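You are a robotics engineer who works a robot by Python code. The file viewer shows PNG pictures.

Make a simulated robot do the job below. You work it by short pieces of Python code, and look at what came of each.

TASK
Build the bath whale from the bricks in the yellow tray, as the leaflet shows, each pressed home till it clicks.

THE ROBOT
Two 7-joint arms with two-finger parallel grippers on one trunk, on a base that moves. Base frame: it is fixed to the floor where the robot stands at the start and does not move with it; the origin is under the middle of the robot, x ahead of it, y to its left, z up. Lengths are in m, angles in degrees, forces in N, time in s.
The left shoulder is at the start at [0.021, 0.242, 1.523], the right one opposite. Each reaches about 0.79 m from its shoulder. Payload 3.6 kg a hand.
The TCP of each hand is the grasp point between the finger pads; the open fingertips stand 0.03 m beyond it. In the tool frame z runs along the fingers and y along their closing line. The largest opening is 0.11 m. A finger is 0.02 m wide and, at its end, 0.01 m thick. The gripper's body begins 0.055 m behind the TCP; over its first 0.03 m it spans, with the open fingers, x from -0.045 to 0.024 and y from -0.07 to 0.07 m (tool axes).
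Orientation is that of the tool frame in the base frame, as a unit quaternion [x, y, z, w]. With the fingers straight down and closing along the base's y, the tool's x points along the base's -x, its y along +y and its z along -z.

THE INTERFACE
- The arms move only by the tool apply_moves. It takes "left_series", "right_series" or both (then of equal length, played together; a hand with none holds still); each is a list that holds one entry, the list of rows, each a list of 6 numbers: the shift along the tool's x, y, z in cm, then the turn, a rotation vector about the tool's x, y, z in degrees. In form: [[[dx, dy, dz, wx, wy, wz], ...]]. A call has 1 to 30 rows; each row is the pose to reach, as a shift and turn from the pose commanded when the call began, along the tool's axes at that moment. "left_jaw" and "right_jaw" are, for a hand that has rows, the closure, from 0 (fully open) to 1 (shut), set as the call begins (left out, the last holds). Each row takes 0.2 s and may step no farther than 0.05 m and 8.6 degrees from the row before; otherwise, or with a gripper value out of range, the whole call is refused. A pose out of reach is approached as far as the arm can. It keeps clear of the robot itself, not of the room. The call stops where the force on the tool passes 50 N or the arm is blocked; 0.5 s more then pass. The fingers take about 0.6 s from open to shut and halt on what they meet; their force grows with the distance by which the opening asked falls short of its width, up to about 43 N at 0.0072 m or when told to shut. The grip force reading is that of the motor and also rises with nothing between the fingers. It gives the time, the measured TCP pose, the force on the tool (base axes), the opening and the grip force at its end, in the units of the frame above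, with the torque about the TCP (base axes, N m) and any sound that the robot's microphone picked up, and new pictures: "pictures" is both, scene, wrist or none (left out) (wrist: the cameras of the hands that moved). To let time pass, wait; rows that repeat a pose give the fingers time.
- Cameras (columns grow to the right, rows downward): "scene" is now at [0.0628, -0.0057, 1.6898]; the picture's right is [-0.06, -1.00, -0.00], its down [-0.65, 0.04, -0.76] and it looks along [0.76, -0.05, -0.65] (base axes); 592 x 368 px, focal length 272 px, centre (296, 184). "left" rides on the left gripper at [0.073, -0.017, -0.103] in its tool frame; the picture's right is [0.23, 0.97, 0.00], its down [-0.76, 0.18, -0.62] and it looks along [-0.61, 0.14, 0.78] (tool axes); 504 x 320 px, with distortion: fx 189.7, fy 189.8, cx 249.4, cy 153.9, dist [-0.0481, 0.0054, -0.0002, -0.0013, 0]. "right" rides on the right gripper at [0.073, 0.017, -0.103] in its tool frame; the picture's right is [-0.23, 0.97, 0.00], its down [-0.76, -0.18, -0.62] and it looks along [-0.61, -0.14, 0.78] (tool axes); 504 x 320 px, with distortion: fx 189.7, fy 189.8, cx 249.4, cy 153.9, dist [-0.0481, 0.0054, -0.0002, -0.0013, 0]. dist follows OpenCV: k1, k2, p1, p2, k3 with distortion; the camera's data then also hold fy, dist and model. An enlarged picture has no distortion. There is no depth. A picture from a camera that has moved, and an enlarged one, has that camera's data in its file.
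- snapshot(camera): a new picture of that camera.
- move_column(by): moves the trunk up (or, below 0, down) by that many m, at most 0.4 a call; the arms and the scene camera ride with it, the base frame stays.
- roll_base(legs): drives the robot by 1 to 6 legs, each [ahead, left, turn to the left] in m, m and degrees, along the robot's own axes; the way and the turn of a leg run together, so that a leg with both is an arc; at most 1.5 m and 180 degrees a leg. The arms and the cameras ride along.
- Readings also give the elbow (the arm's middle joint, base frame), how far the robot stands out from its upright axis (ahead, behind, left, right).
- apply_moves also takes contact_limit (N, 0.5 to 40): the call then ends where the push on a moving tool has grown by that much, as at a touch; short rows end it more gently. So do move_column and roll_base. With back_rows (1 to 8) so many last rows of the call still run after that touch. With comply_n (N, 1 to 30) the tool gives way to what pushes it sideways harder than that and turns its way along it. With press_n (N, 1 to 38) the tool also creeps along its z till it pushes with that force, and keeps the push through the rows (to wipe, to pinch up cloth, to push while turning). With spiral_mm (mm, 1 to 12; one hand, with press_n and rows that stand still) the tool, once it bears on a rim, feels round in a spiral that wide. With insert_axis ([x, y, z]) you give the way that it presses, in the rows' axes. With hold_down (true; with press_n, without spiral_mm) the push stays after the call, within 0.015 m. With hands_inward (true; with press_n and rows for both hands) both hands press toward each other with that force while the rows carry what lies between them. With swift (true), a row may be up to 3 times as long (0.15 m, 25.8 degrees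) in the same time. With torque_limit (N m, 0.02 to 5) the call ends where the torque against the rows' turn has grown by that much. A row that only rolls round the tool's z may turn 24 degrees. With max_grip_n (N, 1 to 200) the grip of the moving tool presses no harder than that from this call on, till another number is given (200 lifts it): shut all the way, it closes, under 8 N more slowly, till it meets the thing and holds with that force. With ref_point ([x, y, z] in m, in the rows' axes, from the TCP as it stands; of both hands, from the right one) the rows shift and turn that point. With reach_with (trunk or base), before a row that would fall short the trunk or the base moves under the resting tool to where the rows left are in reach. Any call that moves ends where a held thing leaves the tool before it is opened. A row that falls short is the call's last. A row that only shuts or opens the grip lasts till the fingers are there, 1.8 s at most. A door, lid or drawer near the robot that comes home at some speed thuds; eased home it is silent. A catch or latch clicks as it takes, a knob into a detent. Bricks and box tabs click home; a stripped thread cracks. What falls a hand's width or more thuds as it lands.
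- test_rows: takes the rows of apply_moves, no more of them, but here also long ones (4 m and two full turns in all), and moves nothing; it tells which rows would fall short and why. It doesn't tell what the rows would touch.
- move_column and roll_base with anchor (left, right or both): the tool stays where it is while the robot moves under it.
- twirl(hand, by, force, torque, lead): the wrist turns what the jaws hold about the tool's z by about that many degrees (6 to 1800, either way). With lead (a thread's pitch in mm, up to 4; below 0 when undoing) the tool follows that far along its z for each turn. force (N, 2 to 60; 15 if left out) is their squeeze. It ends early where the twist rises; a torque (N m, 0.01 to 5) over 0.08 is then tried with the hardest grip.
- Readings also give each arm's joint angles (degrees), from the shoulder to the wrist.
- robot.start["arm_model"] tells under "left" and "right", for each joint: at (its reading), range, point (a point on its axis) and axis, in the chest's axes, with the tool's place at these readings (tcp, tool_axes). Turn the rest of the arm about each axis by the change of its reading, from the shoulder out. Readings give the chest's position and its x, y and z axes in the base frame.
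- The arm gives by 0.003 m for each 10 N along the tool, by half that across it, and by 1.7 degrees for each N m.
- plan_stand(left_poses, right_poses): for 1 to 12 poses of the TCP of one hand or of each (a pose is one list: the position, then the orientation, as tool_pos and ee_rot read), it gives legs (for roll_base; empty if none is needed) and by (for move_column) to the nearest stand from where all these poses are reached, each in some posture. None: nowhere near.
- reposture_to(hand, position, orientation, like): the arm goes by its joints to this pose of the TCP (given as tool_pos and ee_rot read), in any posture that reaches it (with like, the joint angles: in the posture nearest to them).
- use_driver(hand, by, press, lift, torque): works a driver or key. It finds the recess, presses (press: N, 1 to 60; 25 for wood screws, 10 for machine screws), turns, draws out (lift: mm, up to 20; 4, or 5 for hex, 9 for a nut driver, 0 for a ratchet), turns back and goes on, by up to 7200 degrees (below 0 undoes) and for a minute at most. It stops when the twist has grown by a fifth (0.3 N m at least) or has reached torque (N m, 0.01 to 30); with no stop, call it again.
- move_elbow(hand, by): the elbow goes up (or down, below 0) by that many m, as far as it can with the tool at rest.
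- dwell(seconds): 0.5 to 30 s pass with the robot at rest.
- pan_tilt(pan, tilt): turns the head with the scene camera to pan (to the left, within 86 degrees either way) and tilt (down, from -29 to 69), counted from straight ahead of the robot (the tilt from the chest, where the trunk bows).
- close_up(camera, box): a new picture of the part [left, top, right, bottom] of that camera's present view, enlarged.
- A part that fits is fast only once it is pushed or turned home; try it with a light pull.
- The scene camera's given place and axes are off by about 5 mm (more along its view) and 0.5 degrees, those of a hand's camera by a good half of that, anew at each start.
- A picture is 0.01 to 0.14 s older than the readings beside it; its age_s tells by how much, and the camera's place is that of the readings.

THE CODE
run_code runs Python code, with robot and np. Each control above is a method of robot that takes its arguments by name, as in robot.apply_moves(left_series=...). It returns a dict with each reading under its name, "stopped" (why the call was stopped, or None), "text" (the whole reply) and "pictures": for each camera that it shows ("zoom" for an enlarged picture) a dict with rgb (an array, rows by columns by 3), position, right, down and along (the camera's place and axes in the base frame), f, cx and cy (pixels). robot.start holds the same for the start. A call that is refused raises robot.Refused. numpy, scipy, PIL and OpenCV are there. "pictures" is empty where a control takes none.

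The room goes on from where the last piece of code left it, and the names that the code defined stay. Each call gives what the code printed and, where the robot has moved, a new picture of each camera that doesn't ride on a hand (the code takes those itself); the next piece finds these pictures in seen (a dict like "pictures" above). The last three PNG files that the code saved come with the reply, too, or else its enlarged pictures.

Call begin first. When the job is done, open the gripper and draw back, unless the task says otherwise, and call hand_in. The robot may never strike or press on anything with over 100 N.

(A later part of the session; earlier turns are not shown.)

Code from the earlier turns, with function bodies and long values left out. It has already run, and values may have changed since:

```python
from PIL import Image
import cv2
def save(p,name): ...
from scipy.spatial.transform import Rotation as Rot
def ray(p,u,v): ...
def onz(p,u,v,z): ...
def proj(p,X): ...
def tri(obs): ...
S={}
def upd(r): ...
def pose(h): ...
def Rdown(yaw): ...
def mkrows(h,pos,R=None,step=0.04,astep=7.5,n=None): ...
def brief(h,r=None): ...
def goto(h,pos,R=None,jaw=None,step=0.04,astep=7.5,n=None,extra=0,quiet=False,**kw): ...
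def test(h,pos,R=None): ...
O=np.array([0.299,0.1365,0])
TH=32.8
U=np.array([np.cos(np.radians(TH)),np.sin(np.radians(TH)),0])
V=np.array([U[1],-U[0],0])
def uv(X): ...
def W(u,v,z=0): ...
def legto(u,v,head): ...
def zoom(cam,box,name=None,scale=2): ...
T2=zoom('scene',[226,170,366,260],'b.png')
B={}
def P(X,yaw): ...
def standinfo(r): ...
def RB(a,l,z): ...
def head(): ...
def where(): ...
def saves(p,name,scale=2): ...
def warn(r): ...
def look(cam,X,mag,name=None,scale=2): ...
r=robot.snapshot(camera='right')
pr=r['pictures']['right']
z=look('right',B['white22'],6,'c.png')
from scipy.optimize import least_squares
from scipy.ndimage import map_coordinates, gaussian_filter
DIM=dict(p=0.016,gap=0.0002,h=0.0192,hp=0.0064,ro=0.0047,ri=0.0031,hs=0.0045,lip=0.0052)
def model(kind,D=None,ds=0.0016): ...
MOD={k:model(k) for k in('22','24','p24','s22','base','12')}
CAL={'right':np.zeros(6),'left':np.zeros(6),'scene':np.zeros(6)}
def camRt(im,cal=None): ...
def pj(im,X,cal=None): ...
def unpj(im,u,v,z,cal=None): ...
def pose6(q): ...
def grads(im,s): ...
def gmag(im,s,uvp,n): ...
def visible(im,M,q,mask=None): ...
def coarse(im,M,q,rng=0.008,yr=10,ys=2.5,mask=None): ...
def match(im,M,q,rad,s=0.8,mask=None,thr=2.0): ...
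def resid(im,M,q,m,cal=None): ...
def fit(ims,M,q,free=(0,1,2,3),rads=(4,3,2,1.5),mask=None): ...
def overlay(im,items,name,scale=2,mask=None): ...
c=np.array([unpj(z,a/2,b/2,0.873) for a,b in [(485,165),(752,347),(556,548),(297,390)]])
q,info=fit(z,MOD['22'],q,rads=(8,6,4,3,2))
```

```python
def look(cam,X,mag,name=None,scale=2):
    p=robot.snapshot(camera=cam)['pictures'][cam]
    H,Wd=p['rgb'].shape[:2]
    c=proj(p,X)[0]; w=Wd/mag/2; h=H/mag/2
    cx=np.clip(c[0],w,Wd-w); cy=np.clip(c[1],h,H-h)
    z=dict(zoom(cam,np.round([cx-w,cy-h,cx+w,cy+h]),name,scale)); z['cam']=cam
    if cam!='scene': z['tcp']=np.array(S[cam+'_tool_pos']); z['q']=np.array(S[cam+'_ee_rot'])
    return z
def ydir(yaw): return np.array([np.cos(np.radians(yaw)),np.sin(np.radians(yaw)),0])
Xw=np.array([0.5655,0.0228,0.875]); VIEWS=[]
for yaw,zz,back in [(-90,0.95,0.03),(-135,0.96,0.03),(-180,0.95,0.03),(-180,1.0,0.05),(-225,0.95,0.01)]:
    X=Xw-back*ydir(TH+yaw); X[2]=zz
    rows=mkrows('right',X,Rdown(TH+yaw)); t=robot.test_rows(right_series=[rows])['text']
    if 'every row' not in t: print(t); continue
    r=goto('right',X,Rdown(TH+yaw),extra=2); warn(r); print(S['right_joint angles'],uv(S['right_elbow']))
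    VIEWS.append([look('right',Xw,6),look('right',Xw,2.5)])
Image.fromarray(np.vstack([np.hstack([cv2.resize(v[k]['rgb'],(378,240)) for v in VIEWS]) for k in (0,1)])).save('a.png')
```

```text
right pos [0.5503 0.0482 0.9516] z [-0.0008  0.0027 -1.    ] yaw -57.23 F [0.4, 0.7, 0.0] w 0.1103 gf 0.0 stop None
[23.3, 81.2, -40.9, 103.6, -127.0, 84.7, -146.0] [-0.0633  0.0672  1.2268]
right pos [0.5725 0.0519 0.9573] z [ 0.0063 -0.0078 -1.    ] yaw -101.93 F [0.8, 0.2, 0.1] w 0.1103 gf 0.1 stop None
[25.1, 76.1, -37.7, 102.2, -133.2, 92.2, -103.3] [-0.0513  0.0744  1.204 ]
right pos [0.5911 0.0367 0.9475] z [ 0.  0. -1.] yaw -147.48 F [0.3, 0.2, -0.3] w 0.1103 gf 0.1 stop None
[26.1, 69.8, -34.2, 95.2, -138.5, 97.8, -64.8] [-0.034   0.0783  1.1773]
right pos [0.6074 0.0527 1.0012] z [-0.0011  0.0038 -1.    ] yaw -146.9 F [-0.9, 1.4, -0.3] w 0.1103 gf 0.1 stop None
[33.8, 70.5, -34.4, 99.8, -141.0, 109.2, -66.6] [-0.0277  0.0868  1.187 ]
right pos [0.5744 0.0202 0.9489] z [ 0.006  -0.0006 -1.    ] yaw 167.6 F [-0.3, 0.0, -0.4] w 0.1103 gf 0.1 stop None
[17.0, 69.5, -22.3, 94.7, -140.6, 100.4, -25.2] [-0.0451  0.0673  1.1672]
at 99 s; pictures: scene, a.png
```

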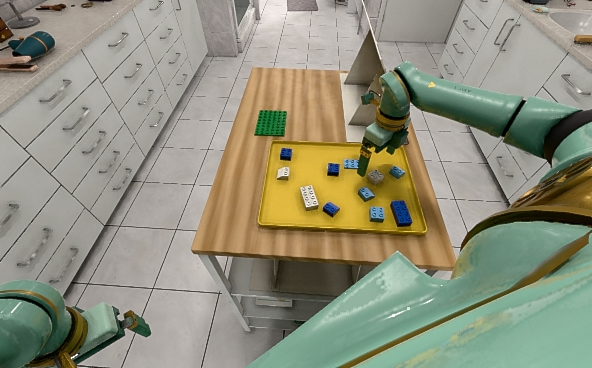

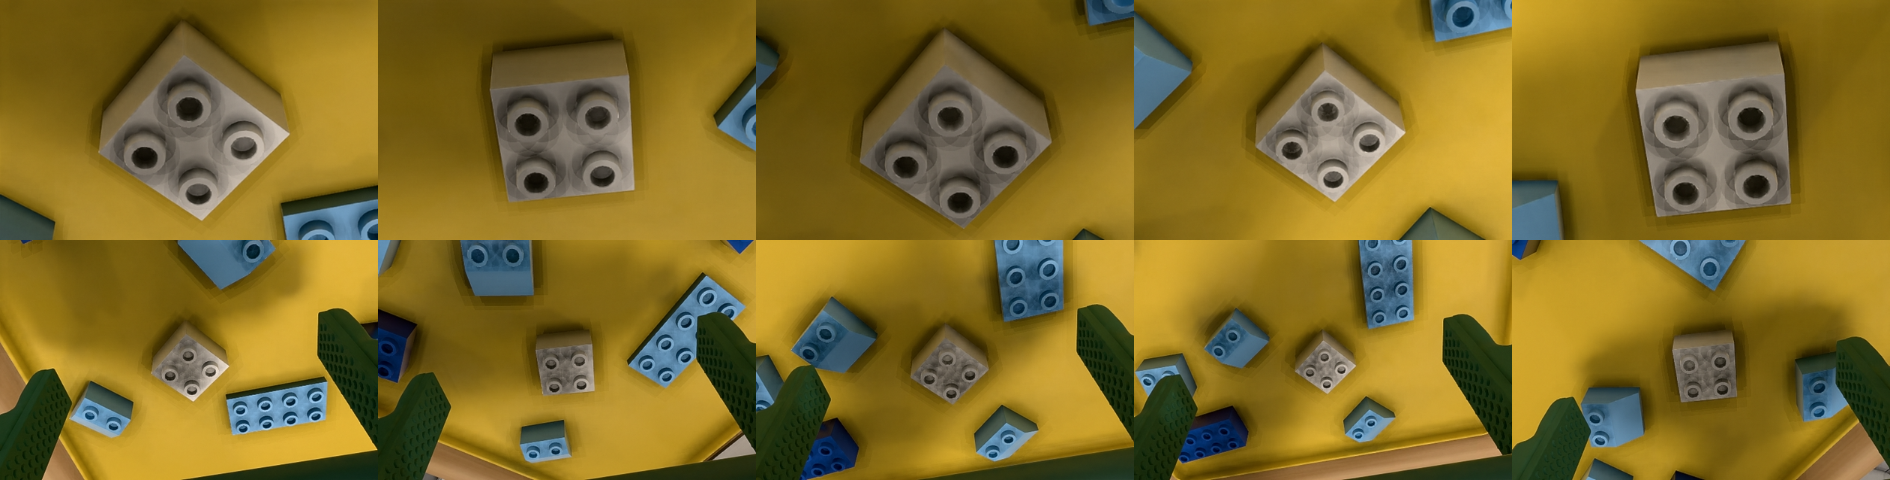

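```python
q0=q.copy(); IMS=[z]+[v[0] for v in VIEWS]; QS=[]
for im in IMS:
    qq=coarse(im,MOD['22'],q0,rng=0.008,yr=0); qq,info=fit(im,MOD['22'],qq,rads=(6,4,3,2,1.5)); QS.append(qq); print(qq,info)
# dims with per-view poses
keys=['gap','h','ro','ri','hs']
for it in range(3):
    ms=[match(im,MOD['22'],qq,2) for im,qq in zip(IMS,QS)]
    def f(x):
        D=dict(DIM); 
        for i,k in enumerate(keys): D[k]=DIM[k]+x[i]*1e-3
        M=model('22',D); return np.concatenate([resid(im,M,qq+x[5+4*i:9+4*i]*[1e-3,1e-3,1e-3,1],m) for i,(im,qq,m) in enumerate(zip(IMS,QS,ms))])
    r=least_squares(f,np.zeros(5+4*len(IMS)),loss='cauchy',f_scale=0.4,diff_step=1e-3,max_nfev=20)
    for i,k in enumerate(keys): DIM[k]+=r.x[i]*1e-3
    QS=[qq+r.x[5+4*i:9+4*i]*[1e-3,1e-3,1e-3,1] for i,qq in enumerate(QS)]; MOD['22']=model('22')
    print({k:round(v*1000,2) for k,v in DIM.items()},np.median(np.abs(r.fun)))
print(np.array(QS))
```

```text
[  0.5655   0.0228   0.8651 -18.6558] {'n': 232, 'nv': 262, 'med': 0.19, 'inl': 191}
[  0.5668   0.0226   0.8648 -18.6628] {'n': 227, 'nv': 262, 'med': 0.28, 'inl': 186}
[  0.565    0.0221   0.8646 -18.8887] {'n': 202, 'nv': 232, 'med': 0.28, 'inl': 145}
[  0.5639   0.0195   0.8651 -18.7728] {'n': 228, 'nv': 262, 'med': 0.22, 'inl': 189}
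[  0.5646   0.0199   0.863  -18.8222] {'n': 244, 'nv': 262, 'med': 0.26, 'inl': 200}
[  0.5619   0.0211   0.8646 -18.8973] {'n': 195, 'nv': 232, 'med': 0.31, 'inl': 159}
{'p': 16.0, 'gap': np.float64(0.4), 'h': np.float64(18.82), 'hp': 6.4, 'ro': np.float64(4.64), 'ri': np.float64(2.94), 'hs': np.float64(4.14), 'lip': 5.2} 0.15657146748265427
{'p': 16.0, 'gap': np.float64(0.44), 'h': np.float64(18.78), 'hp': 6.4, 'ro': np.float64(4.63), 'ri': np.float64(2.92), 'hs': np.float64(4.11), 'lip': 5.2} 0.15559963389899523
{'p': 16.0, 'gap': np.float64(0.44), 'h': np.float64(18.78), 'hp': 6.4, 'ro': np.float64(4.63), 'ri': np.float64(2.92), 'hs': np.float64(4.11), 'lip': 5.2} 0.15595164083489965
[[  0.5653   0.0239   0.8672 -18.6601]
 [  0.5664   0.0234   0.8667 -18.7552]
 [  0.5653   0.0229   0.8665 -18.8815]
 [  0.5648   0.0199   0.8671 -18.7858]
 [  0.5657   0.0204   0.8654 -18.8331]
 [  0.5626   0.0208   0.8665 -18.8639]]
at 99 s; pictures: none, as the robot has not moved
```

```python
def Rt(yaw,ax,ang): return Rdown(yaw)*Rot.from_euler(ax,ang,degrees=True)
for yaw,ax,ang,dist,off in [(-225,'y',-15,0.09,(0,0)),(-180,'y',20,0.10,(0.0,0)),(-180,'x',18,0.10,(0.02,0)),(-180,'x',-15,0.10,(0.02,0)),(-135,'x',0,0.085,(-0.02,0.0)),(-135,'x',0,0.13,(0.1,0.0))]:
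    R=Rt(TH+yaw,ax,ang); X=Xw+[0,0,0.01]+R.apply([off[0],off[1],-dist])
    rows=mkrows('right',X,R); t=robot.test_rows(right_series=[rows])['text']
    print(uv(X),uv(X+R.apply([0,0,-0.19])))
    if 'every row' not in t: print(t); continue
    r=goto('right',X,R,extra=2); warn(r); 
    VIEWS.append([look('right',Xw+[0,0,.005],6),look('right',Xw,2.5)])
Image.fromarray(np.vstack([np.hstack([cv2.resize(v[k]['rgb'],(315,200)) for v in VIEWS[5:]]) for k in (0,1)])).save('a.png')
```

```text
[0.1789 0.2564 0.9719] [0.2137 0.2912 1.1555]
right pos [0.5874 0.0175 0.9739] z [-0.2549  0.0576 -0.9653] yaw 167.63 F [-0.5, 0.7, 0.4] w 0.1103 gf 0.2 stop None
[0.1282 0.2399 0.979 ] [0.0632 0.2399 1.1575]
right pos [0.5379 0.0014 0.9781] z [ 0.2885  0.1842 -0.9396] yaw -146.93 F [0.0, -0.4, -0.7] w 0.1103 gf 0.1 stop None
[0.1824 0.2708 0.9801] [0.1824 0.3296 1.1608]
right pos [0.6007 0.0097 0.9808] z [-0.1677  0.2579 -0.9515] yaw -147.51 F [-0.3, -0.4, 0.3] w 0.1103 gf 0.1 stop None
[0.1824 0.2141 0.9816] [0.1824 0.1649 1.1651]
right pos [0.566 0.054 0.982] z [ 0.1387 -0.2154 -0.9666] yaw -146.84 F [0.5, -0.3, 0.5] w 0.1103 gf 0.1 stop None
[0.1483 0.2541 0.97  ] [0.1483 0.2541 1.16  ]
right pos [0.5613 0.0017 0.9685] z [ 0.0075  0.0035 -1.    ] yaw -102.18 F [-0.2, -0.2, 0.5] w 0.1103 gf 0.0 stop None
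[0.2331 0.1692 1.015 ] [0.2331 0.1692 1.205 ]
right pos [0.586  0.1193 1.0167] z [-0.0084  0.0009 -1.    ] yaw -102.34 F [0.0, 0.0, -0.4] w 0.1103 gf 0.1 stop None
at 110 s; pictures: scene, a.png
```

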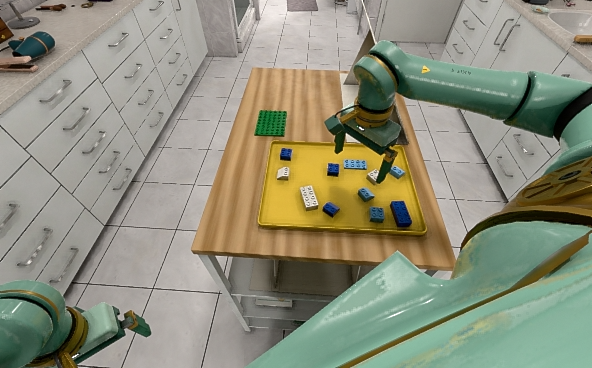

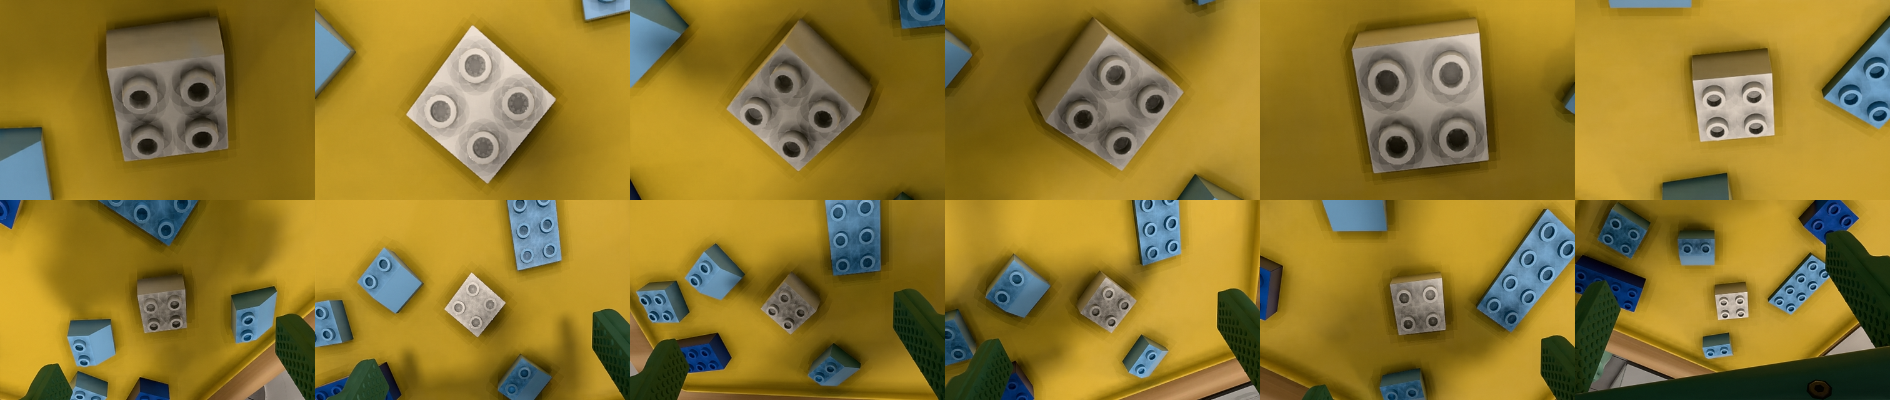

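```python
IMS=[z]+[v[0] for v in VIEWS]; QS=[]; MS=[]
q0=np.array([0.565,0.0215,0.8665,-18.8])
for im in IMS:
    qq=coarse(im,MOD['22'],q0,rng=0.008,yr=0); qq,info=fit(im,MOD['22'],qq,rads=(6,4,3,2,1.5)); QS.append(qq); MS.append(match(im,MOD['22'],qq,1.5)); print(qq,info)
def calib(IMS,MS,q0,usepitch=True,sp=0.0003,sr=0.05):
    n=len(IMS)
    def f(x):
        cal=x[:6]*[1e-3,1e-3,1e-3,np.pi/180,np.pi/180,np.pi/180]; qq=q0+x[6:10]*[1e-3,1e-3,1e-3,1]
        M=dict(MOD['22']); M['P']=M['P']*(1+x[10]*0.01*usepitch); out=[]
        for i,(im,m) in enumerate(zip(IMS,MS)):
            e=x[11+6*i:17+6*i]
            out.append(resid(im,M,qq,m,cal+e*[sp,sp,sp,*(np.radians(sr),)*3])/0.6); out.append(e)
        out.append(x[:3]/3); out.append(x[3:6]/0.3); out.append([x[10]/3])
        return np.concatenate(out)
    r=least_squares(f,np.zeros(11+6*n),loss='soft_l1',f_scale=1.5,max_nfev=30)
    cov=np.linalg.inv(r.jac.T@r.jac)
    return r.x,np.sqrt(np.diag(cov))
x,sd=calib(IMS,MS,q0); print(x[:11],'\n',sd[:11]); print(x[11:].reshape(-1,6)*[.3,.3,.3,.05,.05,.05])
```

```text
[  0.5653   0.0239   0.8672 -18.662 ] {'n': 250, 'nv': 262, 'med': 0.13, 'inl': 241}
[  0.5664   0.0234   0.8667 -18.7461] {'n': 238, 'nv': 262, 'med': 0.14, 'inl': 225}
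[  0.5653   0.0229   0.8664 -18.8778] {'n': 223, 'nv': 232, 'med': 0.17, 'inl': 216}
[  0.5648   0.0199   0.8671 -18.7853] {'n': 246, 'nv': 262, 'med': 0.16, 'inl': 235}
[  0.5657   0.0204   0.8654 -18.8329] {'n': 258, 'nv': 262, 'med': 0.14, 'inl': 253}
[  0.5626   0.0208   0.8665 -18.8629] {'n': 213, 'nv': 232, 'med': 0.18, 'inl': 201}
[  0.5631   0.0195   0.8657 -18.837 ] {'n': 219, 'nv': 232, 'med': 0.15, 'inl': 206}
[  0.5649   0.0197   0.8667 -18.7633] {'n': 192, 'nv': 192, 'med': 0.16, 'inl': 166}
[  0.5657   0.0194   0.8656 -18.8375] {'n': 210, 'nv': 233, 'med': 0.17, 'inl': 197}
[  0.5663   0.0205   0.8672 -18.7286] {'n': 248, 'nv': 262, 'med': 0.17, 'inl': 241}
[  0.5667   0.0223   0.866  -18.775 ] {'n': 219, 'nv': 232, 'med': 0.2, 'inl': 199}
[  0.5661   0.0226   0.8672 -18.7497] {'n': 232, 'nv': 232, 'med': 0.14, 'inl': 223}
[-2.6451 -0.1799  1.4236  0.0025  0.0278 -0.1235 -1.3831  0.9496 -1.2836
  0.1356  0.0412] 
 [0.3249 0.5474 1.0812 0.0294 0.0922 0.1137 0.2047 0.2051 0.7522 0.1443
 0.4118]
[[ 0.4053 -0.3722  0.3865  0.0045  0.027   0.0881]
 [-0.1551 -0.6925 -0.2919  0.0215 -0.0483  0.015 ]
 [ 1.0699  0.2272  0.1502 -0.0197  0.05   -0.0331]
 [-0.1515 -0.6468  0.1212  0.0204 -0.0124  0.0002]
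 [ 0.0018  1.0299 -0.4943 -0.0113  0.0101 -0.02  ]
 [ 0.5814 -0.6124 -0.5596  0.0483  0.0352 -0.038 ]
 [-0.1251  0.2856 -0.6999 -0.0474 -0.0052 -0.0244]
 [-0.1521 -0.091   0.0422  0.0074 -0.024  -0.0001]
 [-0.5633 -0.0715  0.139  -0.0131 -0.0143 -0.0071]
 [-0.3988  0.9264  0.4804 -0.0339 -0.0388  0.014 ]
 [-0.0874  0.7009 -0.1002  0.0295 -0.0012 -0.0016]
 [ 0.2154 -0.0872  0.6107 -0.0061  0.0234  0.0282]]
at 110 s; pictures: none, as the robot has not moved
```

```python
x,sd=calib(IMS,MS,q0,sp=0.0006,sr=0.06); print(x[:11],'\n',sd[:11])
CAL['right']=x[:6]*[1e-3,1e-3,1e-3,np.pi/180,np.pi/180,np.pi/180]
ZT=q0[2]+x[8]*1e-3; print(ZT)
DIM['h']=0.019
MOD={k:model(k) for k in('22','24','p24','s22','base','12')}
def gmask(im,X,M,mar=0.0015):
    if im.get('cam')=='scene' or 'w' not in im: return np.ones(len(X),bool)
    R=Rot.from_quat(im['q']); _,c=camRt(im); a=R.inv().apply(c-im['tcp']); b=R.inv().apply(X-im['tcp']); w=im['w']/2
    boxes=[([-0.01-mar,w+0.0005,-0.06],[0.01+mar,w+0.012+mar,0.03+mar]),([-0.01-mar,-w-0.012-mar,-0.06],[0.01+mar,-w-0.0005,0.03+mar]),
           ([-0.012,w,-0.06],[0.012,w+0.02,0.008]),([-0.012,-w-0.02,-0.06],[0.012,-w,0.008]),([-0.045,-0.075,-0.09],[0.026,0.075,-0.053])]
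    ok=np.ones(len(X),bool); d=b-a
    for lo,hi in boxes:
        with np.errstate(divide='ignore',invalid='ignore'):
            t1=(np.array(lo)-a)/d; t2=(np.array(hi)-a)/d
        tn=np.minimum(t1,t2).max(1); tf=np.maximum(t1,t2).min(1); ok&=~((tn<tf)&(tn<0.999)&(tf>0))
    return ok
_look=look
def look(cam,X,mag,name=None,scale=2):
    z=_look(cam,X,mag,name,scale)
    if cam!='scene': z['w']=S[cam+'_grip_width']
    return z
def yawof(a,b,z=0.884):
    d=onz(T2,b[0]/2,b[1]/2,z)-onz(T2,a[0]/2,a[1]/2,z); return np.degrees(np.arctan2(d[1],d[0]))
# kind, top centre px, direction px (slopes: along the studs; fall side = -90 deg)
init=dict(blue22a=('22',(786,36),(755,12),(818,14)),white24=('24',(466,145),(393,135),(525,107)),blue22b=('22',(686,251),(653,224),(722,227)),
 tail=('p24',(760,387),(724,447),(721,327)),lb22=('22',(358,443),(325,409),(398,411)),white22=('22',(645,465),(593,463),(650,423)),blue24=('24',(363,568),(285,543),(439,526)),
 white12=('12',(632,42),(600,28),(664,28)),blueslope=('s22',(398,238),(352,245),(397,203)),slopeA=('s22',(508,408),(458,397),(519,368)),slopeB=('s22',(712,604),(660,605),(715,560)))
BR={}
for n,(k,c,a,b) in init.items():
    h=MOD[k]['h']; X=onz(T2,c[0]/2,c[1]/2,ZT+h); BR[n]=dict(kind=k,q=np.array([X[0],X[1],ZT,yawof(a,b)-(90 if k=='s22' else 0)]))
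off=np.r_[q0[:2]+x[6:8]*1e-3-BR['white22']['q'][:2],0,0]; print(off)
for n in BR: BR[n]['q']+=off
goto('right',W(0.25,0.2,1.03),Rdown(TH-90),extra=2)
def survey(names,mag=6,rng=0.008,yr=7.5):
    tiles=[]
    for n in names:
        b=BR[n]; M=MOD[b['kind']]; im=look('right',b['q'][:3]+[0,0,M['h']*0.7],mag)
        qq=coarse(im,M,b['q'],rng=rng,yr=yr,mask=gmask); qq,info=fit(im,M,qq,free=(0,1,3),rads=(6,4,3,2,1.5),mask=gmask)
        print(n,uv(qq),round(qq[3]-TH,1),info,'moved',(qq-b['q'])[:2]*1000); b['q']=qq
        tiles.append(cv2.resize(overlay(im,[(M,qq)],None,mask=gmask),(504,320),interpolation=cv2.INTER_AREA))
    while len(tiles)%3: tiles.append(0*tiles[0])
    Image.fromarray(np.vstack([np.hstack(tiles[i:i+3]) for i in range(0,len(tiles),3)])).save('s.png')
survey(list(BR))
```

```text
[-2.4607 -0.0488  1.1552 -0.0017 -0.0233 -0.0592 -1.386   0.9355 -1.1223
  0.0542  0.1029] 
 [0.4325 0.8091 1.4978 0.0312 0.1074 0.132  0.3203 0.322  1.1754 0.1681
 0.5814]
0.8653776673081648
[0.0056 0.0022 0.     0.    ]
right pos [0.6191 0.1068 1.0291] z [ 0.001   0.0018 -1.    ] yaw -57.13 F [-0.8, 0.7, 1.2] w 0.1103 gf 0.0 stop None
code28:72: RuntimeWarning: Mean of empty slice.
  uu=pj(im,X[idx][None]+D[:,None]); sc=np.sqrt(gmag(im,s,uu,n[idx][None])).mean(1); k=sc.argmax()
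numpy/_core/_methods.py:136: RuntimeWarning: invalid value encountered in divide
  ret = um.true_divide(
Traceback (most recent call last):
  File "code28", line 90, in fit
    ms=[match(im,M,q,rad,mask=mask) for im in ims]
        ~~~~~^^^^^^^^^^^^^^^^^^^^^^
  File "code28", line 76, in match
    v,uvp,n,X=visible(im,M,q,mask); idx=np.where(v)[0]; o=np.arange(-rad,rad+.01,0.25)
              ~~~~~~~^^^^^^^^^^^^^
  File "code28", line 60, in visible
    R,t=pose6(q); X=M['P']@R.T+t; _,c=camRt(im); d=c-X; d/=np.linalg.norm(d,axis=1)[:,None]
        ~~~~~^^^
  File "code28", line 46, in pose6
    R=Rot.from_euler('z',q[3],degrees=True)
                         ~^^^
IndexError: too many indices for array: array is 0-dimensional, but 1 were indexed
at 112 s; pictures: scene, 169_zoom.png
```

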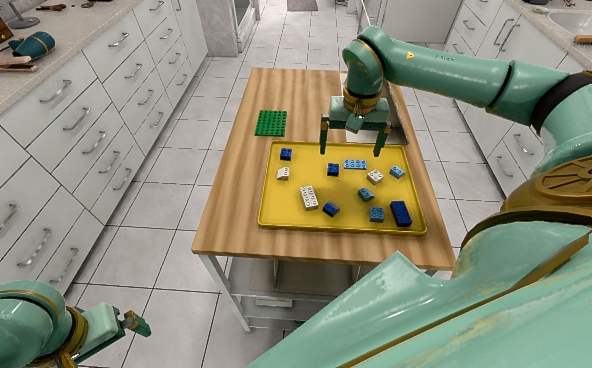

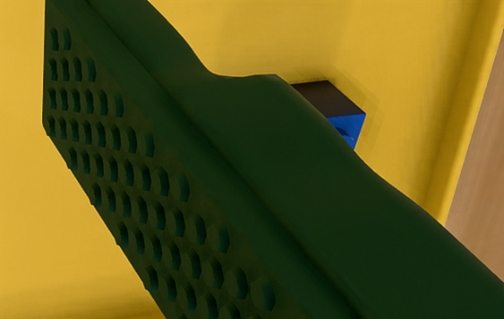

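```python
survey(['blue22b','tail','white22','slopeA','slopeB','blue24','lb22','white24','blueslope'],mag=5)
```

```text
Traceback (most recent call last):
  File "code34", line 2, in <module>
    survey(['blue22b','tail','white22','slopeA','slopeB','blue24','lb22','white24','blueslope'],mag=5)
    ~~~~~~^^^^^^^^^^^^^^^^^^^^^^^^^^^^^^^^^^^^^^^^^^^^^^^^^^^^^^^^^^^^^^^^^^^^^^^^^^^^^^^^^^^^^^^^^^^^
  File "code33", line 40, in survey
    print(n,uv(qq),round(qq[3]-TH,1),info,'moved',(qq-b['q'])[:2]*1000); b['q']=qq
            ~~^^^^
  File "code8", line 5, in uv
    def uv(X): X=np.array(X); return np.array([(X-O)@U,(X-O)@V,X[2]])
                                                ~^~
ValueError: operands could not be broadcast together with shapes (4,) (3,)
at 112 s; pictures: 172_zoom.png
```

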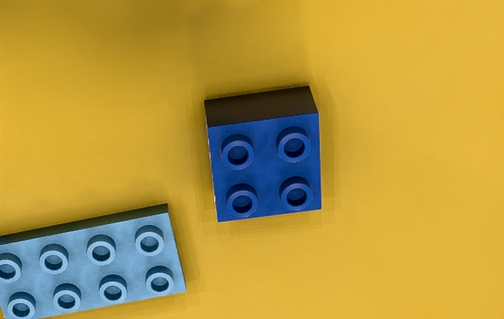

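```python
def uv(X): X=np.array(X,float)[:3]; return np.array([(X-O)@U,(X-O)@V,X[2]])
survey(['blue22b','tail','white22','slopeA','slopeB','blue24','lb22','white24','blueslope'],mag=5)
```

```text
blue22b [0.2738 0.2589 0.8654] -94.6 {'n': 227, 'nv': 232, 'med': 0.28, 'inl': 196} moved [0.8544 0.6399]
tail [0.2098 0.2892 0.8654] -0.3 {'n': 383, 'nv': 413, 'med': 0.12, 'inl': 330} moved [0.9531 1.4507]
white22 [0.1608 0.2386 0.8654] -51.5 {'n': 212, 'nv': 232, 'med': 0.16, 'inl': 199} moved [-0.1803  0.6076]
slopeA [0.1898 0.1805 0.8654] -147.9 {'n': 158, 'nv': 196, 'med': 0.21, 'inl': 139} moved [0.4787 1.4993]
slopeB [0.0945 0.2653 0.8654] -136.7 {'n': 57, 'nv': 61, 'med': 0.18, 'inl': 53} moved [-1.5278 -1.2743]
blue24 [0.1127 0.1243 0.8654] -82.8 {'n': 374, 'nv': 383, 'med': 0.22, 'inl': 307} moved [-0.0592  1.4353]
lb22 [0.1724 0.117  0.8654] -92.9 {'n': 230, 'nv': 232, 'med': 0.18, 'inl': 225} moved [0.0637 2.6491]
white24 [0.3384 0.1566 0.8654] -73.1 {'n': 345, 'nv': 360, 'med': 0.16, 'inl': 322} moved [2.5097 2.9131]
blueslope [0.2817 0.1289 0.8654] -127.2 {'n': 92, 'nv': 93, 'med': 0.31, 'inl': 69} moved [1.5034 1.424 ]
at 112 s; pictures: s.png
```

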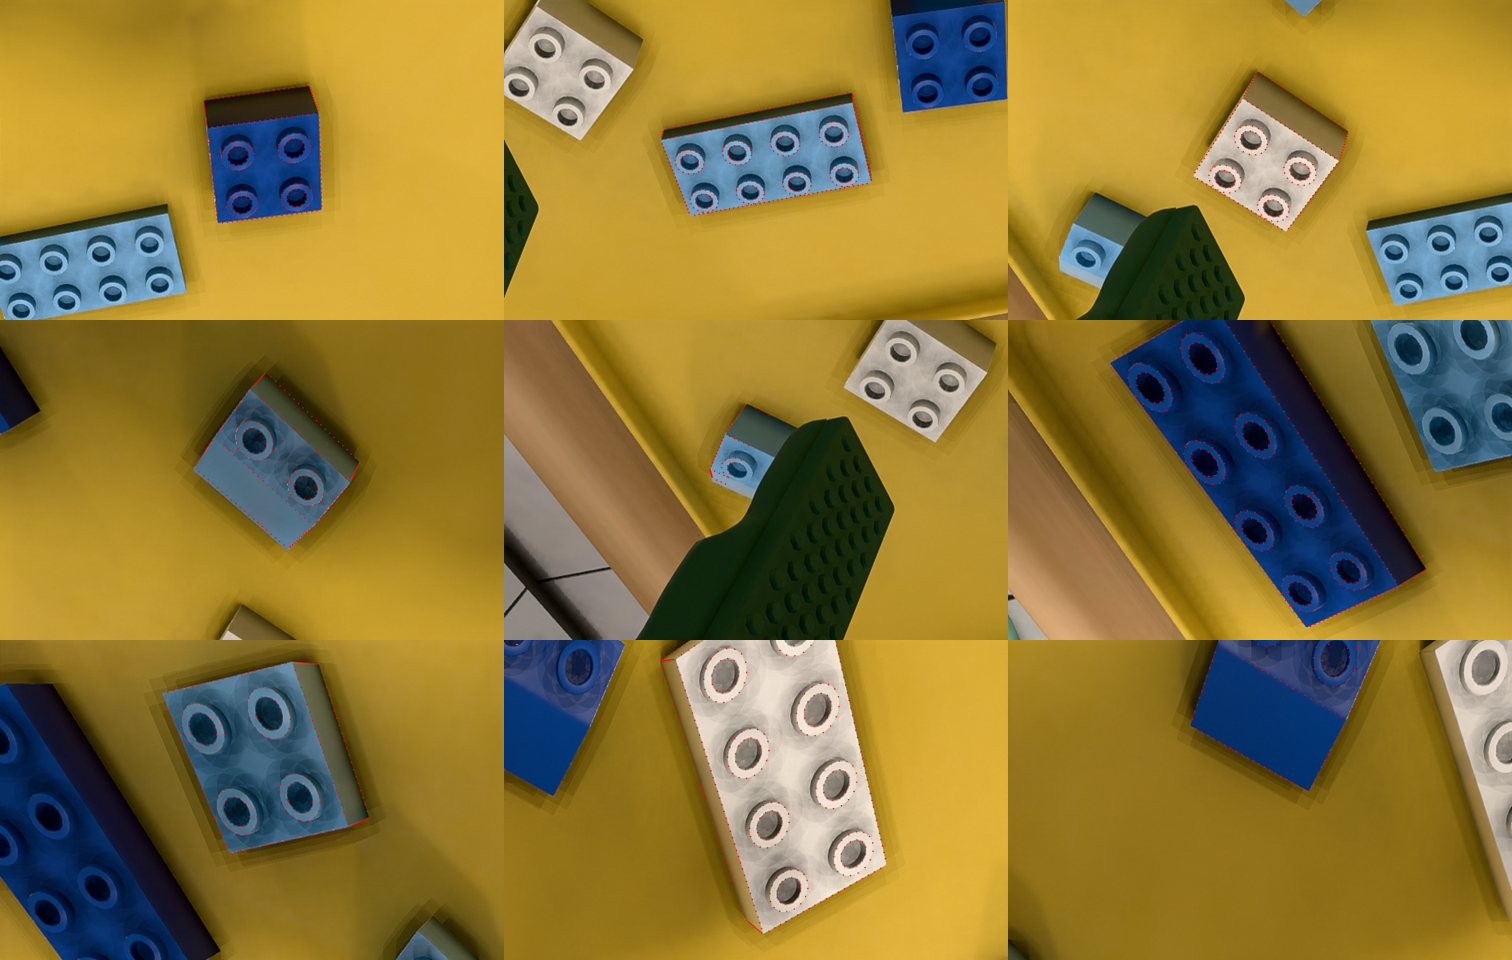

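```python
def clearance(name,c,yaw,w,th=0.012):
    d=ydir(yaw); e=ydir(yaw+90); pts=np.array([c+a*d+s*b*e for a in np.linspace(-.0105,.0105,8) for b in np.linspace(w/2,w/2+th,5) for s in(-1,1)])
    out={}
    for n,b in BR.items():
        if n==name: continue
        M=MOD[b['kind']]; R,t=pose6(b['q']); l=(pts-t)@R
        out[n]=np.hypot(np.clip(abs(l[:,0])-M['a'],0,None),np.clip(abs(l[:,1])-M['b'],0,None)).min()
    k=min(out,key=out.get); pu=np.array([uv(p) for p in pts])
    return k,round(out[k]*1000,1),'u',pu[:,0].min().round(3),pu[:,0].max().round(3),'v',pu[:,1].min().round(3),pu[:,1].max().round(3)
for n,dy,w in [('tail',90,0.074),('slopeA',0,0.044),('white22',0,0.044),('white22',90,0.044),('slopeB',0,0.044),('blue24',0,0.044),('white24',0,0.044),('blueslope',0,0.044),('blue22b',0,0.044),('blue22b',90,0.044)]:
    print(n,dy,clearance(n,BR[n]['q'][:3],BR[n]['q'][3]+dy,w))
test('right',W(0.52,0.29,0.895),Rdown(TH-90)); test('right',W(0.52,0.29,0.96),Rdown(TH-90))
goto('right',W(0.52,0.17,1.0),Rdown(TH-90),jaw=0.6)
r=goto('right',W(0.52,0.17,0.915),Rdown(TH-90),extra=2); warn(r)
r=goto('right',W(0.52,0.17,0.885),Rdown(TH-90),step=0.0015,contact_limit=2); print(r['text'])
r=goto('right',W(0.52,0.17,0.94),Rdown(TH-90))
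```

```text
tail 90 ('blue22b', np.float64(5.4), 'u', np.float64(0.161), np.float64(0.259), 'v', np.float64(0.278), np.float64(0.3))
slopeA 0 ('lb22', np.float64(12.9), 'u', np.float64(0.163), np.float64(0.217), 'v', np.float64(0.146), np.float64(0.215))
white22 0 ('slopeA', np.float64(8.0), 'u', np.float64(0.128), np.float64(0.194), 'v', np.float64(0.209), np.float64(0.268))
white22 90 ('tail', np.float64(3.9), 'u', np.float64(0.131), np.float64(0.19), 'v', np.float64(0.205), np.float64(0.272))
slopeB 0 ('white22', np.float64(39.5), 'u', np.float64(0.064), np.float64(0.125), 'v', np.float64(0.233), np.float64(0.297))
blue24 0 ('lb22', np.float64(8.2), 'u', np.float64(0.078), np.float64(0.148), 'v', np.float64(0.11), np.float64(0.139))
white24 0 ('blueslope', np.float64(17.7), 'u', np.float64(0.303), np.float64(0.374), 'v', np.float64(0.137), np.float64(0.177))
blueslope 0 ('white24', np.float64(2.1), 'u', np.float64(0.248), np.float64(0.315), 'v', np.float64(0.1), np.float64(0.158))
blue22b 0 ('tail', np.float64(6.7), 'u', np.float64(0.239), np.float64(0.309), 'v', np.float64(0.246), np.float64(0.272))
blue22b 90 ('tail', np.float64(19.0), 'u', np.float64(0.261), np.float64(0.287), 'v', np.float64(0.224), np.float64(0.294))
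right hand would fall short: row 7 (row 7: the arm is stretched; short by 0.015 m and 0.0 degrees; the last pose is in reach with the trunk moved by -0.15 m; with reach_with the robot looks for a place from which the rows are in reach)
every row is in reach
right pos [0.8274 0.272  0.9975] z [ 0.0016 -0.0054 -1.    ] yaw -57.13 F [0.3, -0.5, -0.8] w 0.0434 gf 0.0 stop None
right pos [0.8293 0.2786 0.913 ] z [ 0.001   0.0018 -1.    ] yaw -57.13 F [-0.3, 0.0, -1.2] w 0.0434 gf 0.0 stop None
right pos [0.8263 0.2756 0.8903] z [ 0.001   0.0018 -1.    ] yaw -57.13 F [0.9, 0.4, -0.2] w 0.0434 gf 0.1 stop stopped in row 19 (right hand): the force on the tool changed by as much as was asked; the commanded pose now lies on the row's line, as far along as the tool got
time_s: 119.6
left_tool_pos: [0.7494, 0.6722, 0.9095]
left_ee_rot: [0.164, 0.986, 0.002, 0.01]
left_ft_force: [-0.7, -0.2, 0.3]
left_ft_torque: [-0.01, 0.01, -0.03]
left_grip_width: 0.1099
left_grip_force: 0.2
left_joint angles: [58.4, 45.7, -85.5, 120.3, 89.2, -103.5, 107.4]
left_elbow: [0.7426, 0.9369, 1.1447]
right_tool_pos: [0.8263, 0.2756, 0.8903]
right_ee_rot: [0.478, 0.878, 0.001, 0.0]
right_ft_force: [0.9, 0.4, -0.2]
right_ft_torque: [-0.01, -0.01, 0.01]
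right_grip_width: 0.0434
right_grip_force: 0.1
right_joint angles: [65.4, 22.5, -78.3, 63.0, -140.5, 93.0, -129.1]
right_elbow: [0.5598, 0.1729, 1.1418]
right joints allow a turn about the tool's z of: [310.0, -50.0]
trunk travel left (down, up): [-0.396, 0.367]
robot x, y, heading: [0.3744, 0.5896, -18.8]
stands out: [0.585, 0.317, 0.53, 0.386]
chest position: [0.3938, 0.6084, 1.2842]
chest axes: [[0.945, -0.3204, -0.0653], [0.3198, 0.9473, -0.0184], [0.0678, -0.0035, 0.9977]]
head pan, tilt: [-34.9, 52.0]
stops so far: 1
stopped in row 19 (right hand): the force on the tool changed by as much as was asked; the commanded pose now lies on the row's line, as far along as the tool got
right pos [0.8308 0.2757 0.9396] z [ 0.001   0.0018 -1.    ] yaw -57.13 F [-0.1, -0.9, -0.3] w 0.0434 gf 0.1 stop None
at 121 s; pictures: scene
```

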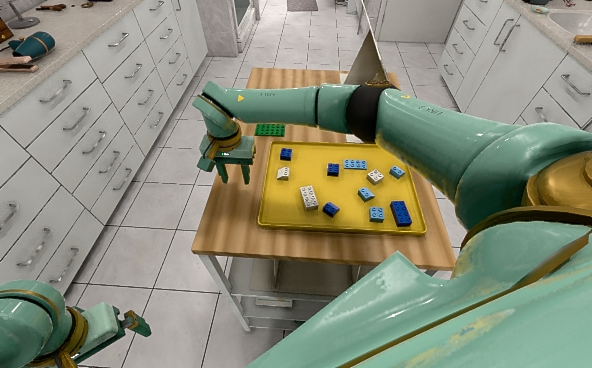

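```python
CMD={}
def rel(h,d,w=(0,0,0),n=None,extra=0,jaw=None,step=0.04,**kw):
    # d: metres in tool axes, w: degrees
    d=np.array(d,float); w=np.array(w,float)
    if n is None: n=int(max(1,np.ceil(np.linalg.norm(d)/step),np.ceil(np.linalg.norm(w)/7.5)))
    rows=[list(map(float,np.r_[d*100*(i+1)/n,w*(i+1)/n])) for i in range(n)]; rows+=[rows[-1]]*extra
    a={h+'_series':[rows]}
    if jaw is not None: a[h+'_jaw']=float(jaw)
    return upd(robot.apply_moves(**a,**kw))
goto('right',W(0.45,0.17,1.0),Rdown(TH-90),jaw=0.3)
q=BR['blue22b']['q']; X=q[:3]-0.02*ydir(TH-90); X[2]=0.96
goto('right',X,Rdown(TH-90),extra=2)
R0=Rdown(TH-90); c=np.zeros(3); rec=[]
for d in [(0,0,0),(1,0,0),(1,0,0),(-2,0,0),(0,1,0),(0,1,0),(0,-2,0),(0,0,10),(0,0,10),(0,0,-20),(0.5,0,0),(0,0,0),(15,15,0),(-15,-15,0)]:
    rel('right',np.array(d)*1e-3,extra=2); c=c+d
    im=look('right',q[:3]+[0,0,.015],6); qq=coarse(im,MOD['22'],q,rng=0.004,yr=0,mask=gmask); qq,info=fit(im,MOD['22'],qq,mask=gmask)
    m=R0.inv().apply(pose('right')[0]-X)*1000; tr=m-R0.inv().apply(qq[:3]-q[:3])*1000
    print(c,'meas-cmd',(m-c).round(2),'true-cmd',(tr-c).round(2),round(qq[3]-q[3],2),S['right_ee_rot'])
```

```text
right pos [0.7677 0.2391 0.999 ] z [-0.0029 -0.0053 -1.    ] yaw -57.13 F [-0.3, -0.4, 0.5] w 0.0764 gf 0.0 stop None
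right pos [0.6595 0.0822 0.9592] z [-0.0008  0.0027 -1.    ] yaw -57.64 F [0.3, -0.7, -0.2] w 0.0764 gf 0.1 stop None
[0. 0. 0.] meas-cmd [-2.38 -0.3   1.2 ] true-cmd [-2.   -0.23 -0.36] -0.17 [0.482, 0.876, 0.001, -0.001]
[1. 0. 0.] meas-cmd [-3.23  0.03 -0.5 ] true-cmd [-3.32 -0.51 -1.31] -0.12 [0.482, 0.876, 0.001, -0.001]
[2. 0. 0.] meas-cmd [-2.59  0.62 -2.6 ] true-cmd [-2.14 -0.6  -2.55] -0.13 [0.482, 0.876, 0.001, -0.001]
[0. 0. 0.] meas-cmd [-2.27  1.2  -0.4 ] true-cmd [-0.42  0.24 -0.68] -0.04 [0.482, 0.876, 0.001, -0.001]
[0. 1. 0.] meas-cmd [-2.19  0.25 -0.4 ] true-cmd [-0.28 -0.7  -0.71] -0.09 [0.482, 0.876, 0.001, -0.001]
[0. 2. 0.] meas-cmd [-1.84 -0.17 -1.  ] true-cmd [-2.56 -1.26 -1.65] -0.12 [0.482, 0.876, 0.001, -0.001]
[0. 0. 0.] meas-cmd [-1.65  0.41  0.3 ] true-cmd [-0.61 -0.65 -0.61] -0.04 [0.482, 0.876, 0.001, -0.001]
[ 0.  0. 10.] meas-cmd [-0.08 -0.72  0.1 ] true-cmd [ 0.78 -1.57 -0.7 ] -0.06 [0.483, 0.875, 0.001, -0.001]
[ 0.  0. 20.] meas-cmd [-1.23 -1.34 -1.5 ] true-cmd [ 0.14 -0.6  -2.19] -0.09 [0.481, 0.876, 0.001, -0.001]
[0. 0. 0.] meas-cmd [-1.33 -0.81 -2.6 ] true-cmd [-1.29 -0.41 -3.54] -0.1 [0.481, 0.876, 0.0, 0.0]
[0.5 0.  0. ] meas-cmd [-1.55 -0.87 -2.5 ] true-cmd [-1.59 -0.45 -3.33] -0.09 [0.481, 0.876, 0.001, -0.001]
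[0.5 0.  0. ] meas-cmd [-1.55 -0.87 -2.5 ] true-cmd [-1.47 -0.46 -3.35] -0.11 [0.481, 0.876, 0.001, -0.001]
[15.5 15.   0. ] meas-cmd [-1.17 -2.27 -1.  ] true-cmd [-0.82 -2.17 -1.48] -0.05 [0.483, 0.876, -0.001, -0.001]
[0.5 0.  0. ] meas-cmd [ 0.23  0.04 -1.6 ] true-cmd [ 0.59  0.25 -1.66] -0.1 [0.482, 0.876, 0.0, 0.0]
at 134 s; pictures: scene, 235_zoom.png, 238_zoom.png, 241_zoom.png
```

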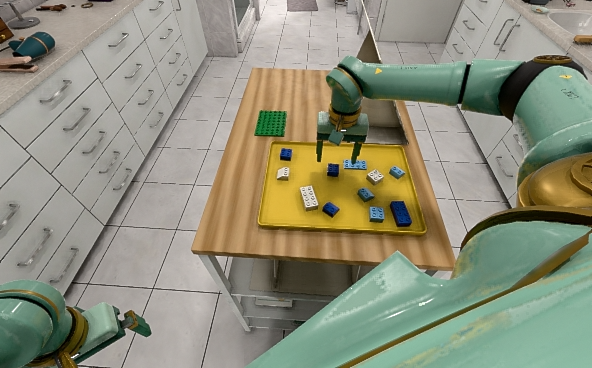

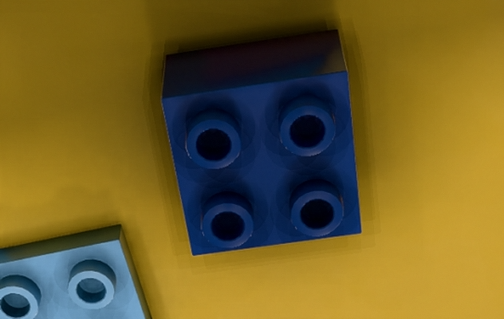

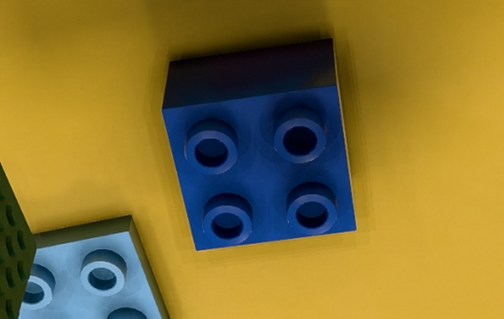

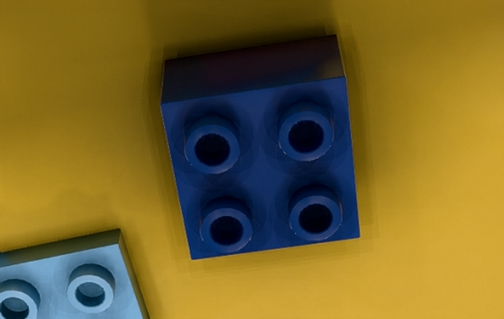

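```python
def probe(tag):
    im=look('right',q[:3]+[0,0,.015],6); qq=coarse(im,MOD['22'],q,rng=0.004,yr=0,mask=gmask); qq,info=fit(im,MOD['22'],qq,mask=gmask)
    m=R0.inv().apply(pose('right')[0]-X)*1000; tr=m-R0.inv().apply(qq[:3]-q[:3])*1000
    print(tag,c,'meas-cmd',(m-c).round(2),'true-cmd',(tr-c).round(2),round(qq[3]-q[3],2),S['time_s'],S['chest position'])
for d in [(0.5,0,0)]*4+[(0,0.5,0)]*4+[(0,0,0.5)]*3+[(-0.3,0,0)]*4:
    rel('right',np.array(d)*1e-3,extra=1); c=c+d; probe('tiny')
for d in [(0,0,4),(0,0,4),(0,0,-8)]:
    rel('right',np.array(d)*1e-3,n=12,extra=1); c=c+d; probe('slow')
for i in range(3):
    upd(robot.dwell(seconds=1.0)); probe('dwell')
```

```text
tiny [1. 0. 0.] meas-cmd [-0.92 -0.97 -1.7 ] true-cmd [ 1.05 -1.04 -2.73] -0.1 134.9 [0.3939, 0.6079, 1.2851]
tiny [1.5 0.  0. ] meas-cmd [-0.03 -0.55 -3.3 ] true-cmd [ 0.64 -2.01 -4.  ] -0.15 135.4 [0.3939, 0.6079, 1.2851]
tiny [2. 0. 0.] meas-cmd [-0.85 -0.05 -1.6 ] true-cmd [-0.94  1.49 -3.11] -0.13 136.1 [0.3939, 0.6079, 1.2851]
tiny [2.5 0.  0. ] meas-cmd [-1.27  0.01 -1.5 ] true-cmd [-1.39  1.5  -2.92] -0.14 136.6 [0.3939, 0.6079, 1.2851]
tiny [2.5 0.5 0. ] meas-cmd [-1.27 -0.49 -1.6 ] true-cmd [-1.3   1.05 -3.13] -0.14 137.1 [0.3939, 0.6079, 1.2851]
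tiny [2.5 1.  0. ] meas-cmd [-1.27 -0.99 -1.6 ] true-cmd [-1.31  0.54 -3.11] -0.11 137.6 [0.3939, 0.6079, 1.2851]
tiny [2.5 1.5 0. ] meas-cmd [-0.52 -1.73 -1.5 ] true-cmd [ 1.02 -1.68 -2.91] 0.04 138.1 [0.3939, 0.6079, 1.2851]
tiny [2.5 2.  0. ] meas-cmd [-0.55 -0.34 -0.1 ] true-cmd [ 0.13 -0.65 -1.  ] -0.15 138.6 [0.394, 0.6079, 1.2851]
tiny [2.5 2.  0.5] meas-cmd [-0.7   0.63 -1.2 ] true-cmd [-0.83 -1.09 -2.97] -0.14 139.2 [0.3939, 0.6079, 1.2851]
tiny [2.5 2.  1. ] meas-cmd [-1.37 -1.46 -1.1 ] true-cmd [-0.2  -1.79 -2.71] -0.04 139.7 [0.3939, 0.6079, 1.2851]
tiny [2.5 2.  1.5] meas-cmd [-1.37 -1.46 -1.6 ] true-cmd [-0.18 -1.79 -3.3 ] -0.03 140.2 [0.3939, 0.6079, 1.2851]
tiny [2.2 2.  1.5] meas-cmd [-0.87 -0.86 -1.2 ] true-cmd [-0.3  -1.32 -2.42] -0.08 140.7 [0.3939, 0.6079, 1.2851]
tiny [1.9 2.  1.5] meas-cmd [-0.48 -0.8  -1.1 ] true-cmd [ 0.05 -1.26 -2.29] -0.09 141.2 [0.3939, 0.6079, 1.2851]
tiny [1.6 2.  1.5] meas-cmd [-0.6  -1.07 -1.6 ] true-cmd [-0.06 -1.53 -2.91] -0.09 141.7 [0.3939, 0.6079, 1.2851]
tiny [1.3 2.  1.5] meas-cmd [-2.29 -0.21 -0.8 ] true-cmd [-1.51  1.22 -1.55] -0.19 142.2 [0.3939, 0.6079, 1.2851]
slow [1.3 2.  5.5] meas-cmd [-0.9  -0.51 -1.5 ] true-cmd [-0.26 -0.04 -1.02] -0.14 144.9 [0.3939, 0.6079, 1.2851]
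slow [1.3 2.  9.5] meas-cmd [-0.75 -1.12 -1.4 ] true-cmd [ 0.66 -0.83 -1.24] -0.04 147.9 [0.3939, 0.6079, 1.2851]
slow [1.3 2.  1.5] meas-cmd [-0.51 -1.68 -1.3 ] true-cmd [ 0.97 -1.35 -1.4 ] -0.0 150.6 [0.3939, 0.6079, 1.2851]
dwell [1.3 2.  1.5] meas-cmd [-0.48 -1.54 -1.2 ] true-cmd [ 1.01 -1.21 -1.43] -0.03 151.6 [0.3939, 0.6079, 1.2851]
dwell [1.3 2.  1.5] meas-cmd [-0.51 -1.68 -1.2 ] true-cmd [ 0.92 -1.39 -1.26] -0.03 152.6 [0.3939, 0.6079, 1.2851]
dwell [1.3 2.  1.5] meas-cmd [-0.51 -1.68 -1.2 ] true-cmd [ 0.94 -1.39 -1.28] -0.01 153.6 [0.3939, 0.6079, 1.2851]
at 154 s; pictures: scene, 299_zoom.png, 302_zoom.png, 305_zoom.png
```

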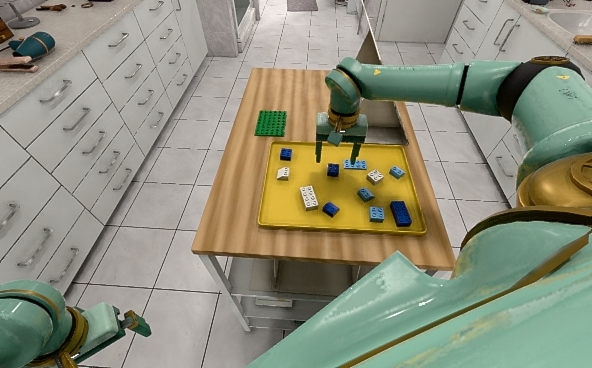

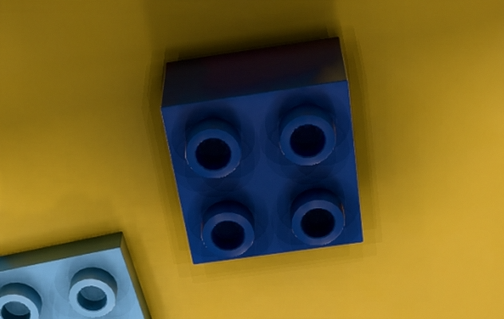

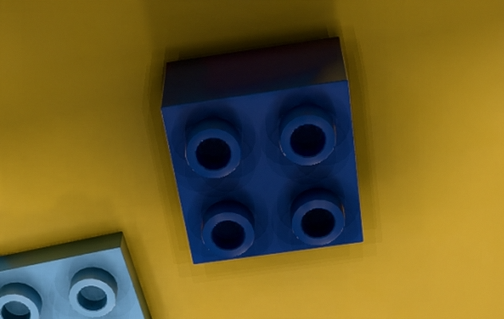

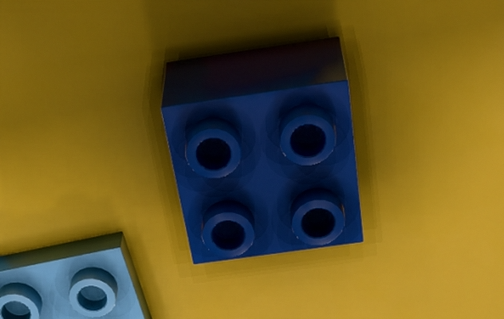

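```python
ts=[];Rs=[]
for im in IMS:
    R=Rot.from_quat(im['q']); Rn,tn=camRt(im,np.zeros(6)); ts.append(R.inv().apply(tn-im['tcp'])); Rs.append(R.inv()*Rot.from_matrix(Rn))
ts=np.array(ts); Rm=Rot.concatenate(Rs).mean(); print(ts*1000); print(np.array([(Rm.inv()*r).as_rotvec(degrees=True) for r in Rs]).std(0)); print(Rm.as_matrix().T, ts.mean(0))
MOUNT={'right':(Rm,ts.mean(0))}
FL=Rot.from_quat([0,1,0,0])  # hand frame H: tool turned over, so that z is up, x away from the camera, y = tool y
def inhand(im):
    Rm,tm=MOUNT[im['cam']]; A=(FL*Rm).as_matrix(); o=dict(im)
    o.update(position=FL.apply(tm),right=A[:,0],down=A[:,1],along=A[:,2],tcp=np.zeros(3),q=FL.as_quat()); return o
def w2h(qw,h='right'):
    p,R=pose(h); Rh=R*FL.inv(); Rb,t=pose6(qw); e=(Rh.inv()*Rot.from_matrix(Rb)); yaw=np.degrees(np.arctan2(*e.apply([1,0,0])[1::-1]))
    rv=(Rot.from_euler('z',-yaw,degrees=True)*e).as_rotvec(degrees=True); return np.r_[Rh.inv().apply(t-p),yaw,rv[:2]]
def probe(tag):
    im=inhand(look('right',q[:3]+[0,0,.015],6)); qq=coarse(im,MOD['22'],w2h(q),rng=0.004,yr=0,mask=gmask); qq,info=fit(im,MOD['22'],qq,mask=gmask)
    m=R0.inv().apply(pose('right')[0]-X)*1000; tr=-FL.apply(qq[:3])*1000
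    print(tag,c,'meas-cmd',(m-c).round(2),'true-cmd',(tr-c).round(2),round(qq[3],2),info['inl'])
for d in [(0.5,0,0)]*4+[(0,0.5,0)]*4+[(0,0,0.5)]*2+[(-1,0,0)]*2+[(0,0,5),(0,0,5),(0,0,-10)]:
    rel('right',np.array(d)*1e-3,extra=1); c=c+d; probe('tiny')
```

```text
[[  73.6099   15.313  -104.2746]
 [  72.2692   16.0963 -103.0915]
 [  73.591    16.8944 -101.9372]
 [  72.8624   17.0432 -104.3   ]
 [  74.499    17.9006 -102.0846]
 [  73.4363   16.787  -103.2746]
 [  73.6979   17.8344 -101.4052]
 [  74.1658   18.029  -102.6643]
 [  71.741    18.8149 -102.4781]
 [  74.5159   18.5122 -102.2012]
 [  73.5179   18.0585 -101.6192]
 [  73.5457   18.0226 -103.9229]]
[0.0892 0.0942 0.0732]
[[-0.2273  0.9738  0.    ]
 [-0.7613 -0.1777 -0.6236]
 [-0.6073 -0.1418  0.7818]] [ 0.0735  0.0174 -0.1028]
tiny [1.8 2.  1.5] meas-cmd [-1.26 -0.18 -1.  ] true-cmd [ 19.71  -0.81 -96.8 ] -4.22 201
tiny [2.3 2.  1.5] meas-cmd [-1.73 -0.04 -1.1 ] true-cmd [ 19.23  -0.68 -96.82] -4.25 195
tiny [2.8 2.  1.5] meas-cmd [-1.78 -1.3  -0.3 ] true-cmd [ 19.33  -1.02 -96.18] -4.24 199
tiny [3.3 2.  1.5] meas-cmd [-0.27 -0.72 -1.6 ] true-cmd [ 19.39  -1.41 -96.76] -4.2 197
tiny [3.3 2.5 1.5] meas-cmd [-1.9  -0.72 -2.7 ] true-cmd [ 18.99  -1.29 -97.32] -4.24 195
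tiny [3.3 3.  1.5] meas-cmd [-1.95 -1.14 -2.7 ] true-cmd [ 19.03  -1.72 -97.26] -4.22 196
tiny [3.3 3.5 1.5] meas-cmd [-1.94 -0.92 -1.4 ] true-cmd [ 18.65  -1.53 -96.66] -4.22 195
tiny [3.3 4.  1.5] meas-cmd [-1.48  0.08 -1.5 ] true-cmd [ 19.15  -1.49 -95.87] -4.23 199
tiny [3.3 4.  2. ] meas-cmd [-1.08 -1.46 -2.3 ] true-cmd [ 19.87  -1.77 -97.17] -4.24 201
tiny [3.3 4.  2.5] meas-cmd [-1.48 -0.29 -0.7 ] true-cmd [ 19.35  -1.18 -96.9 ] -4.25 200
tiny [2.3 4.  2.5] meas-cmd [-0.45 -0.15 -0.7 ] true-cmd [ 20.27  -1.18 -96.68] -4.27 197
tiny [1.3 4.  2.5] meas-cmd [-0.74  0.57 -1.8 ] true-cmd [ 20.43  -0.82 -96.61] -4.29 196
tiny [1.3 4.  7.5] meas-cmd [-0.74 -2.4  -1.3 ] true-cmd [ 19.68  -1.73 -96.35] -4.19 188
tiny [ 1.3  4.  12.5] meas-cmd [-1.9   0.89 -2.8 ] true-cmd [ 19.23  -0.68 -96.74] -4.32 184
tiny [1.3 4.  2.5] meas-cmd [-1.21 -0.92 -1.1 ] true-cmd [ 19.53  -0.63 -96.54] -4.3 189
at 162 s; pictures: scene, 345_zoom.png, 348_zoom.png, 351_zoom.png
```

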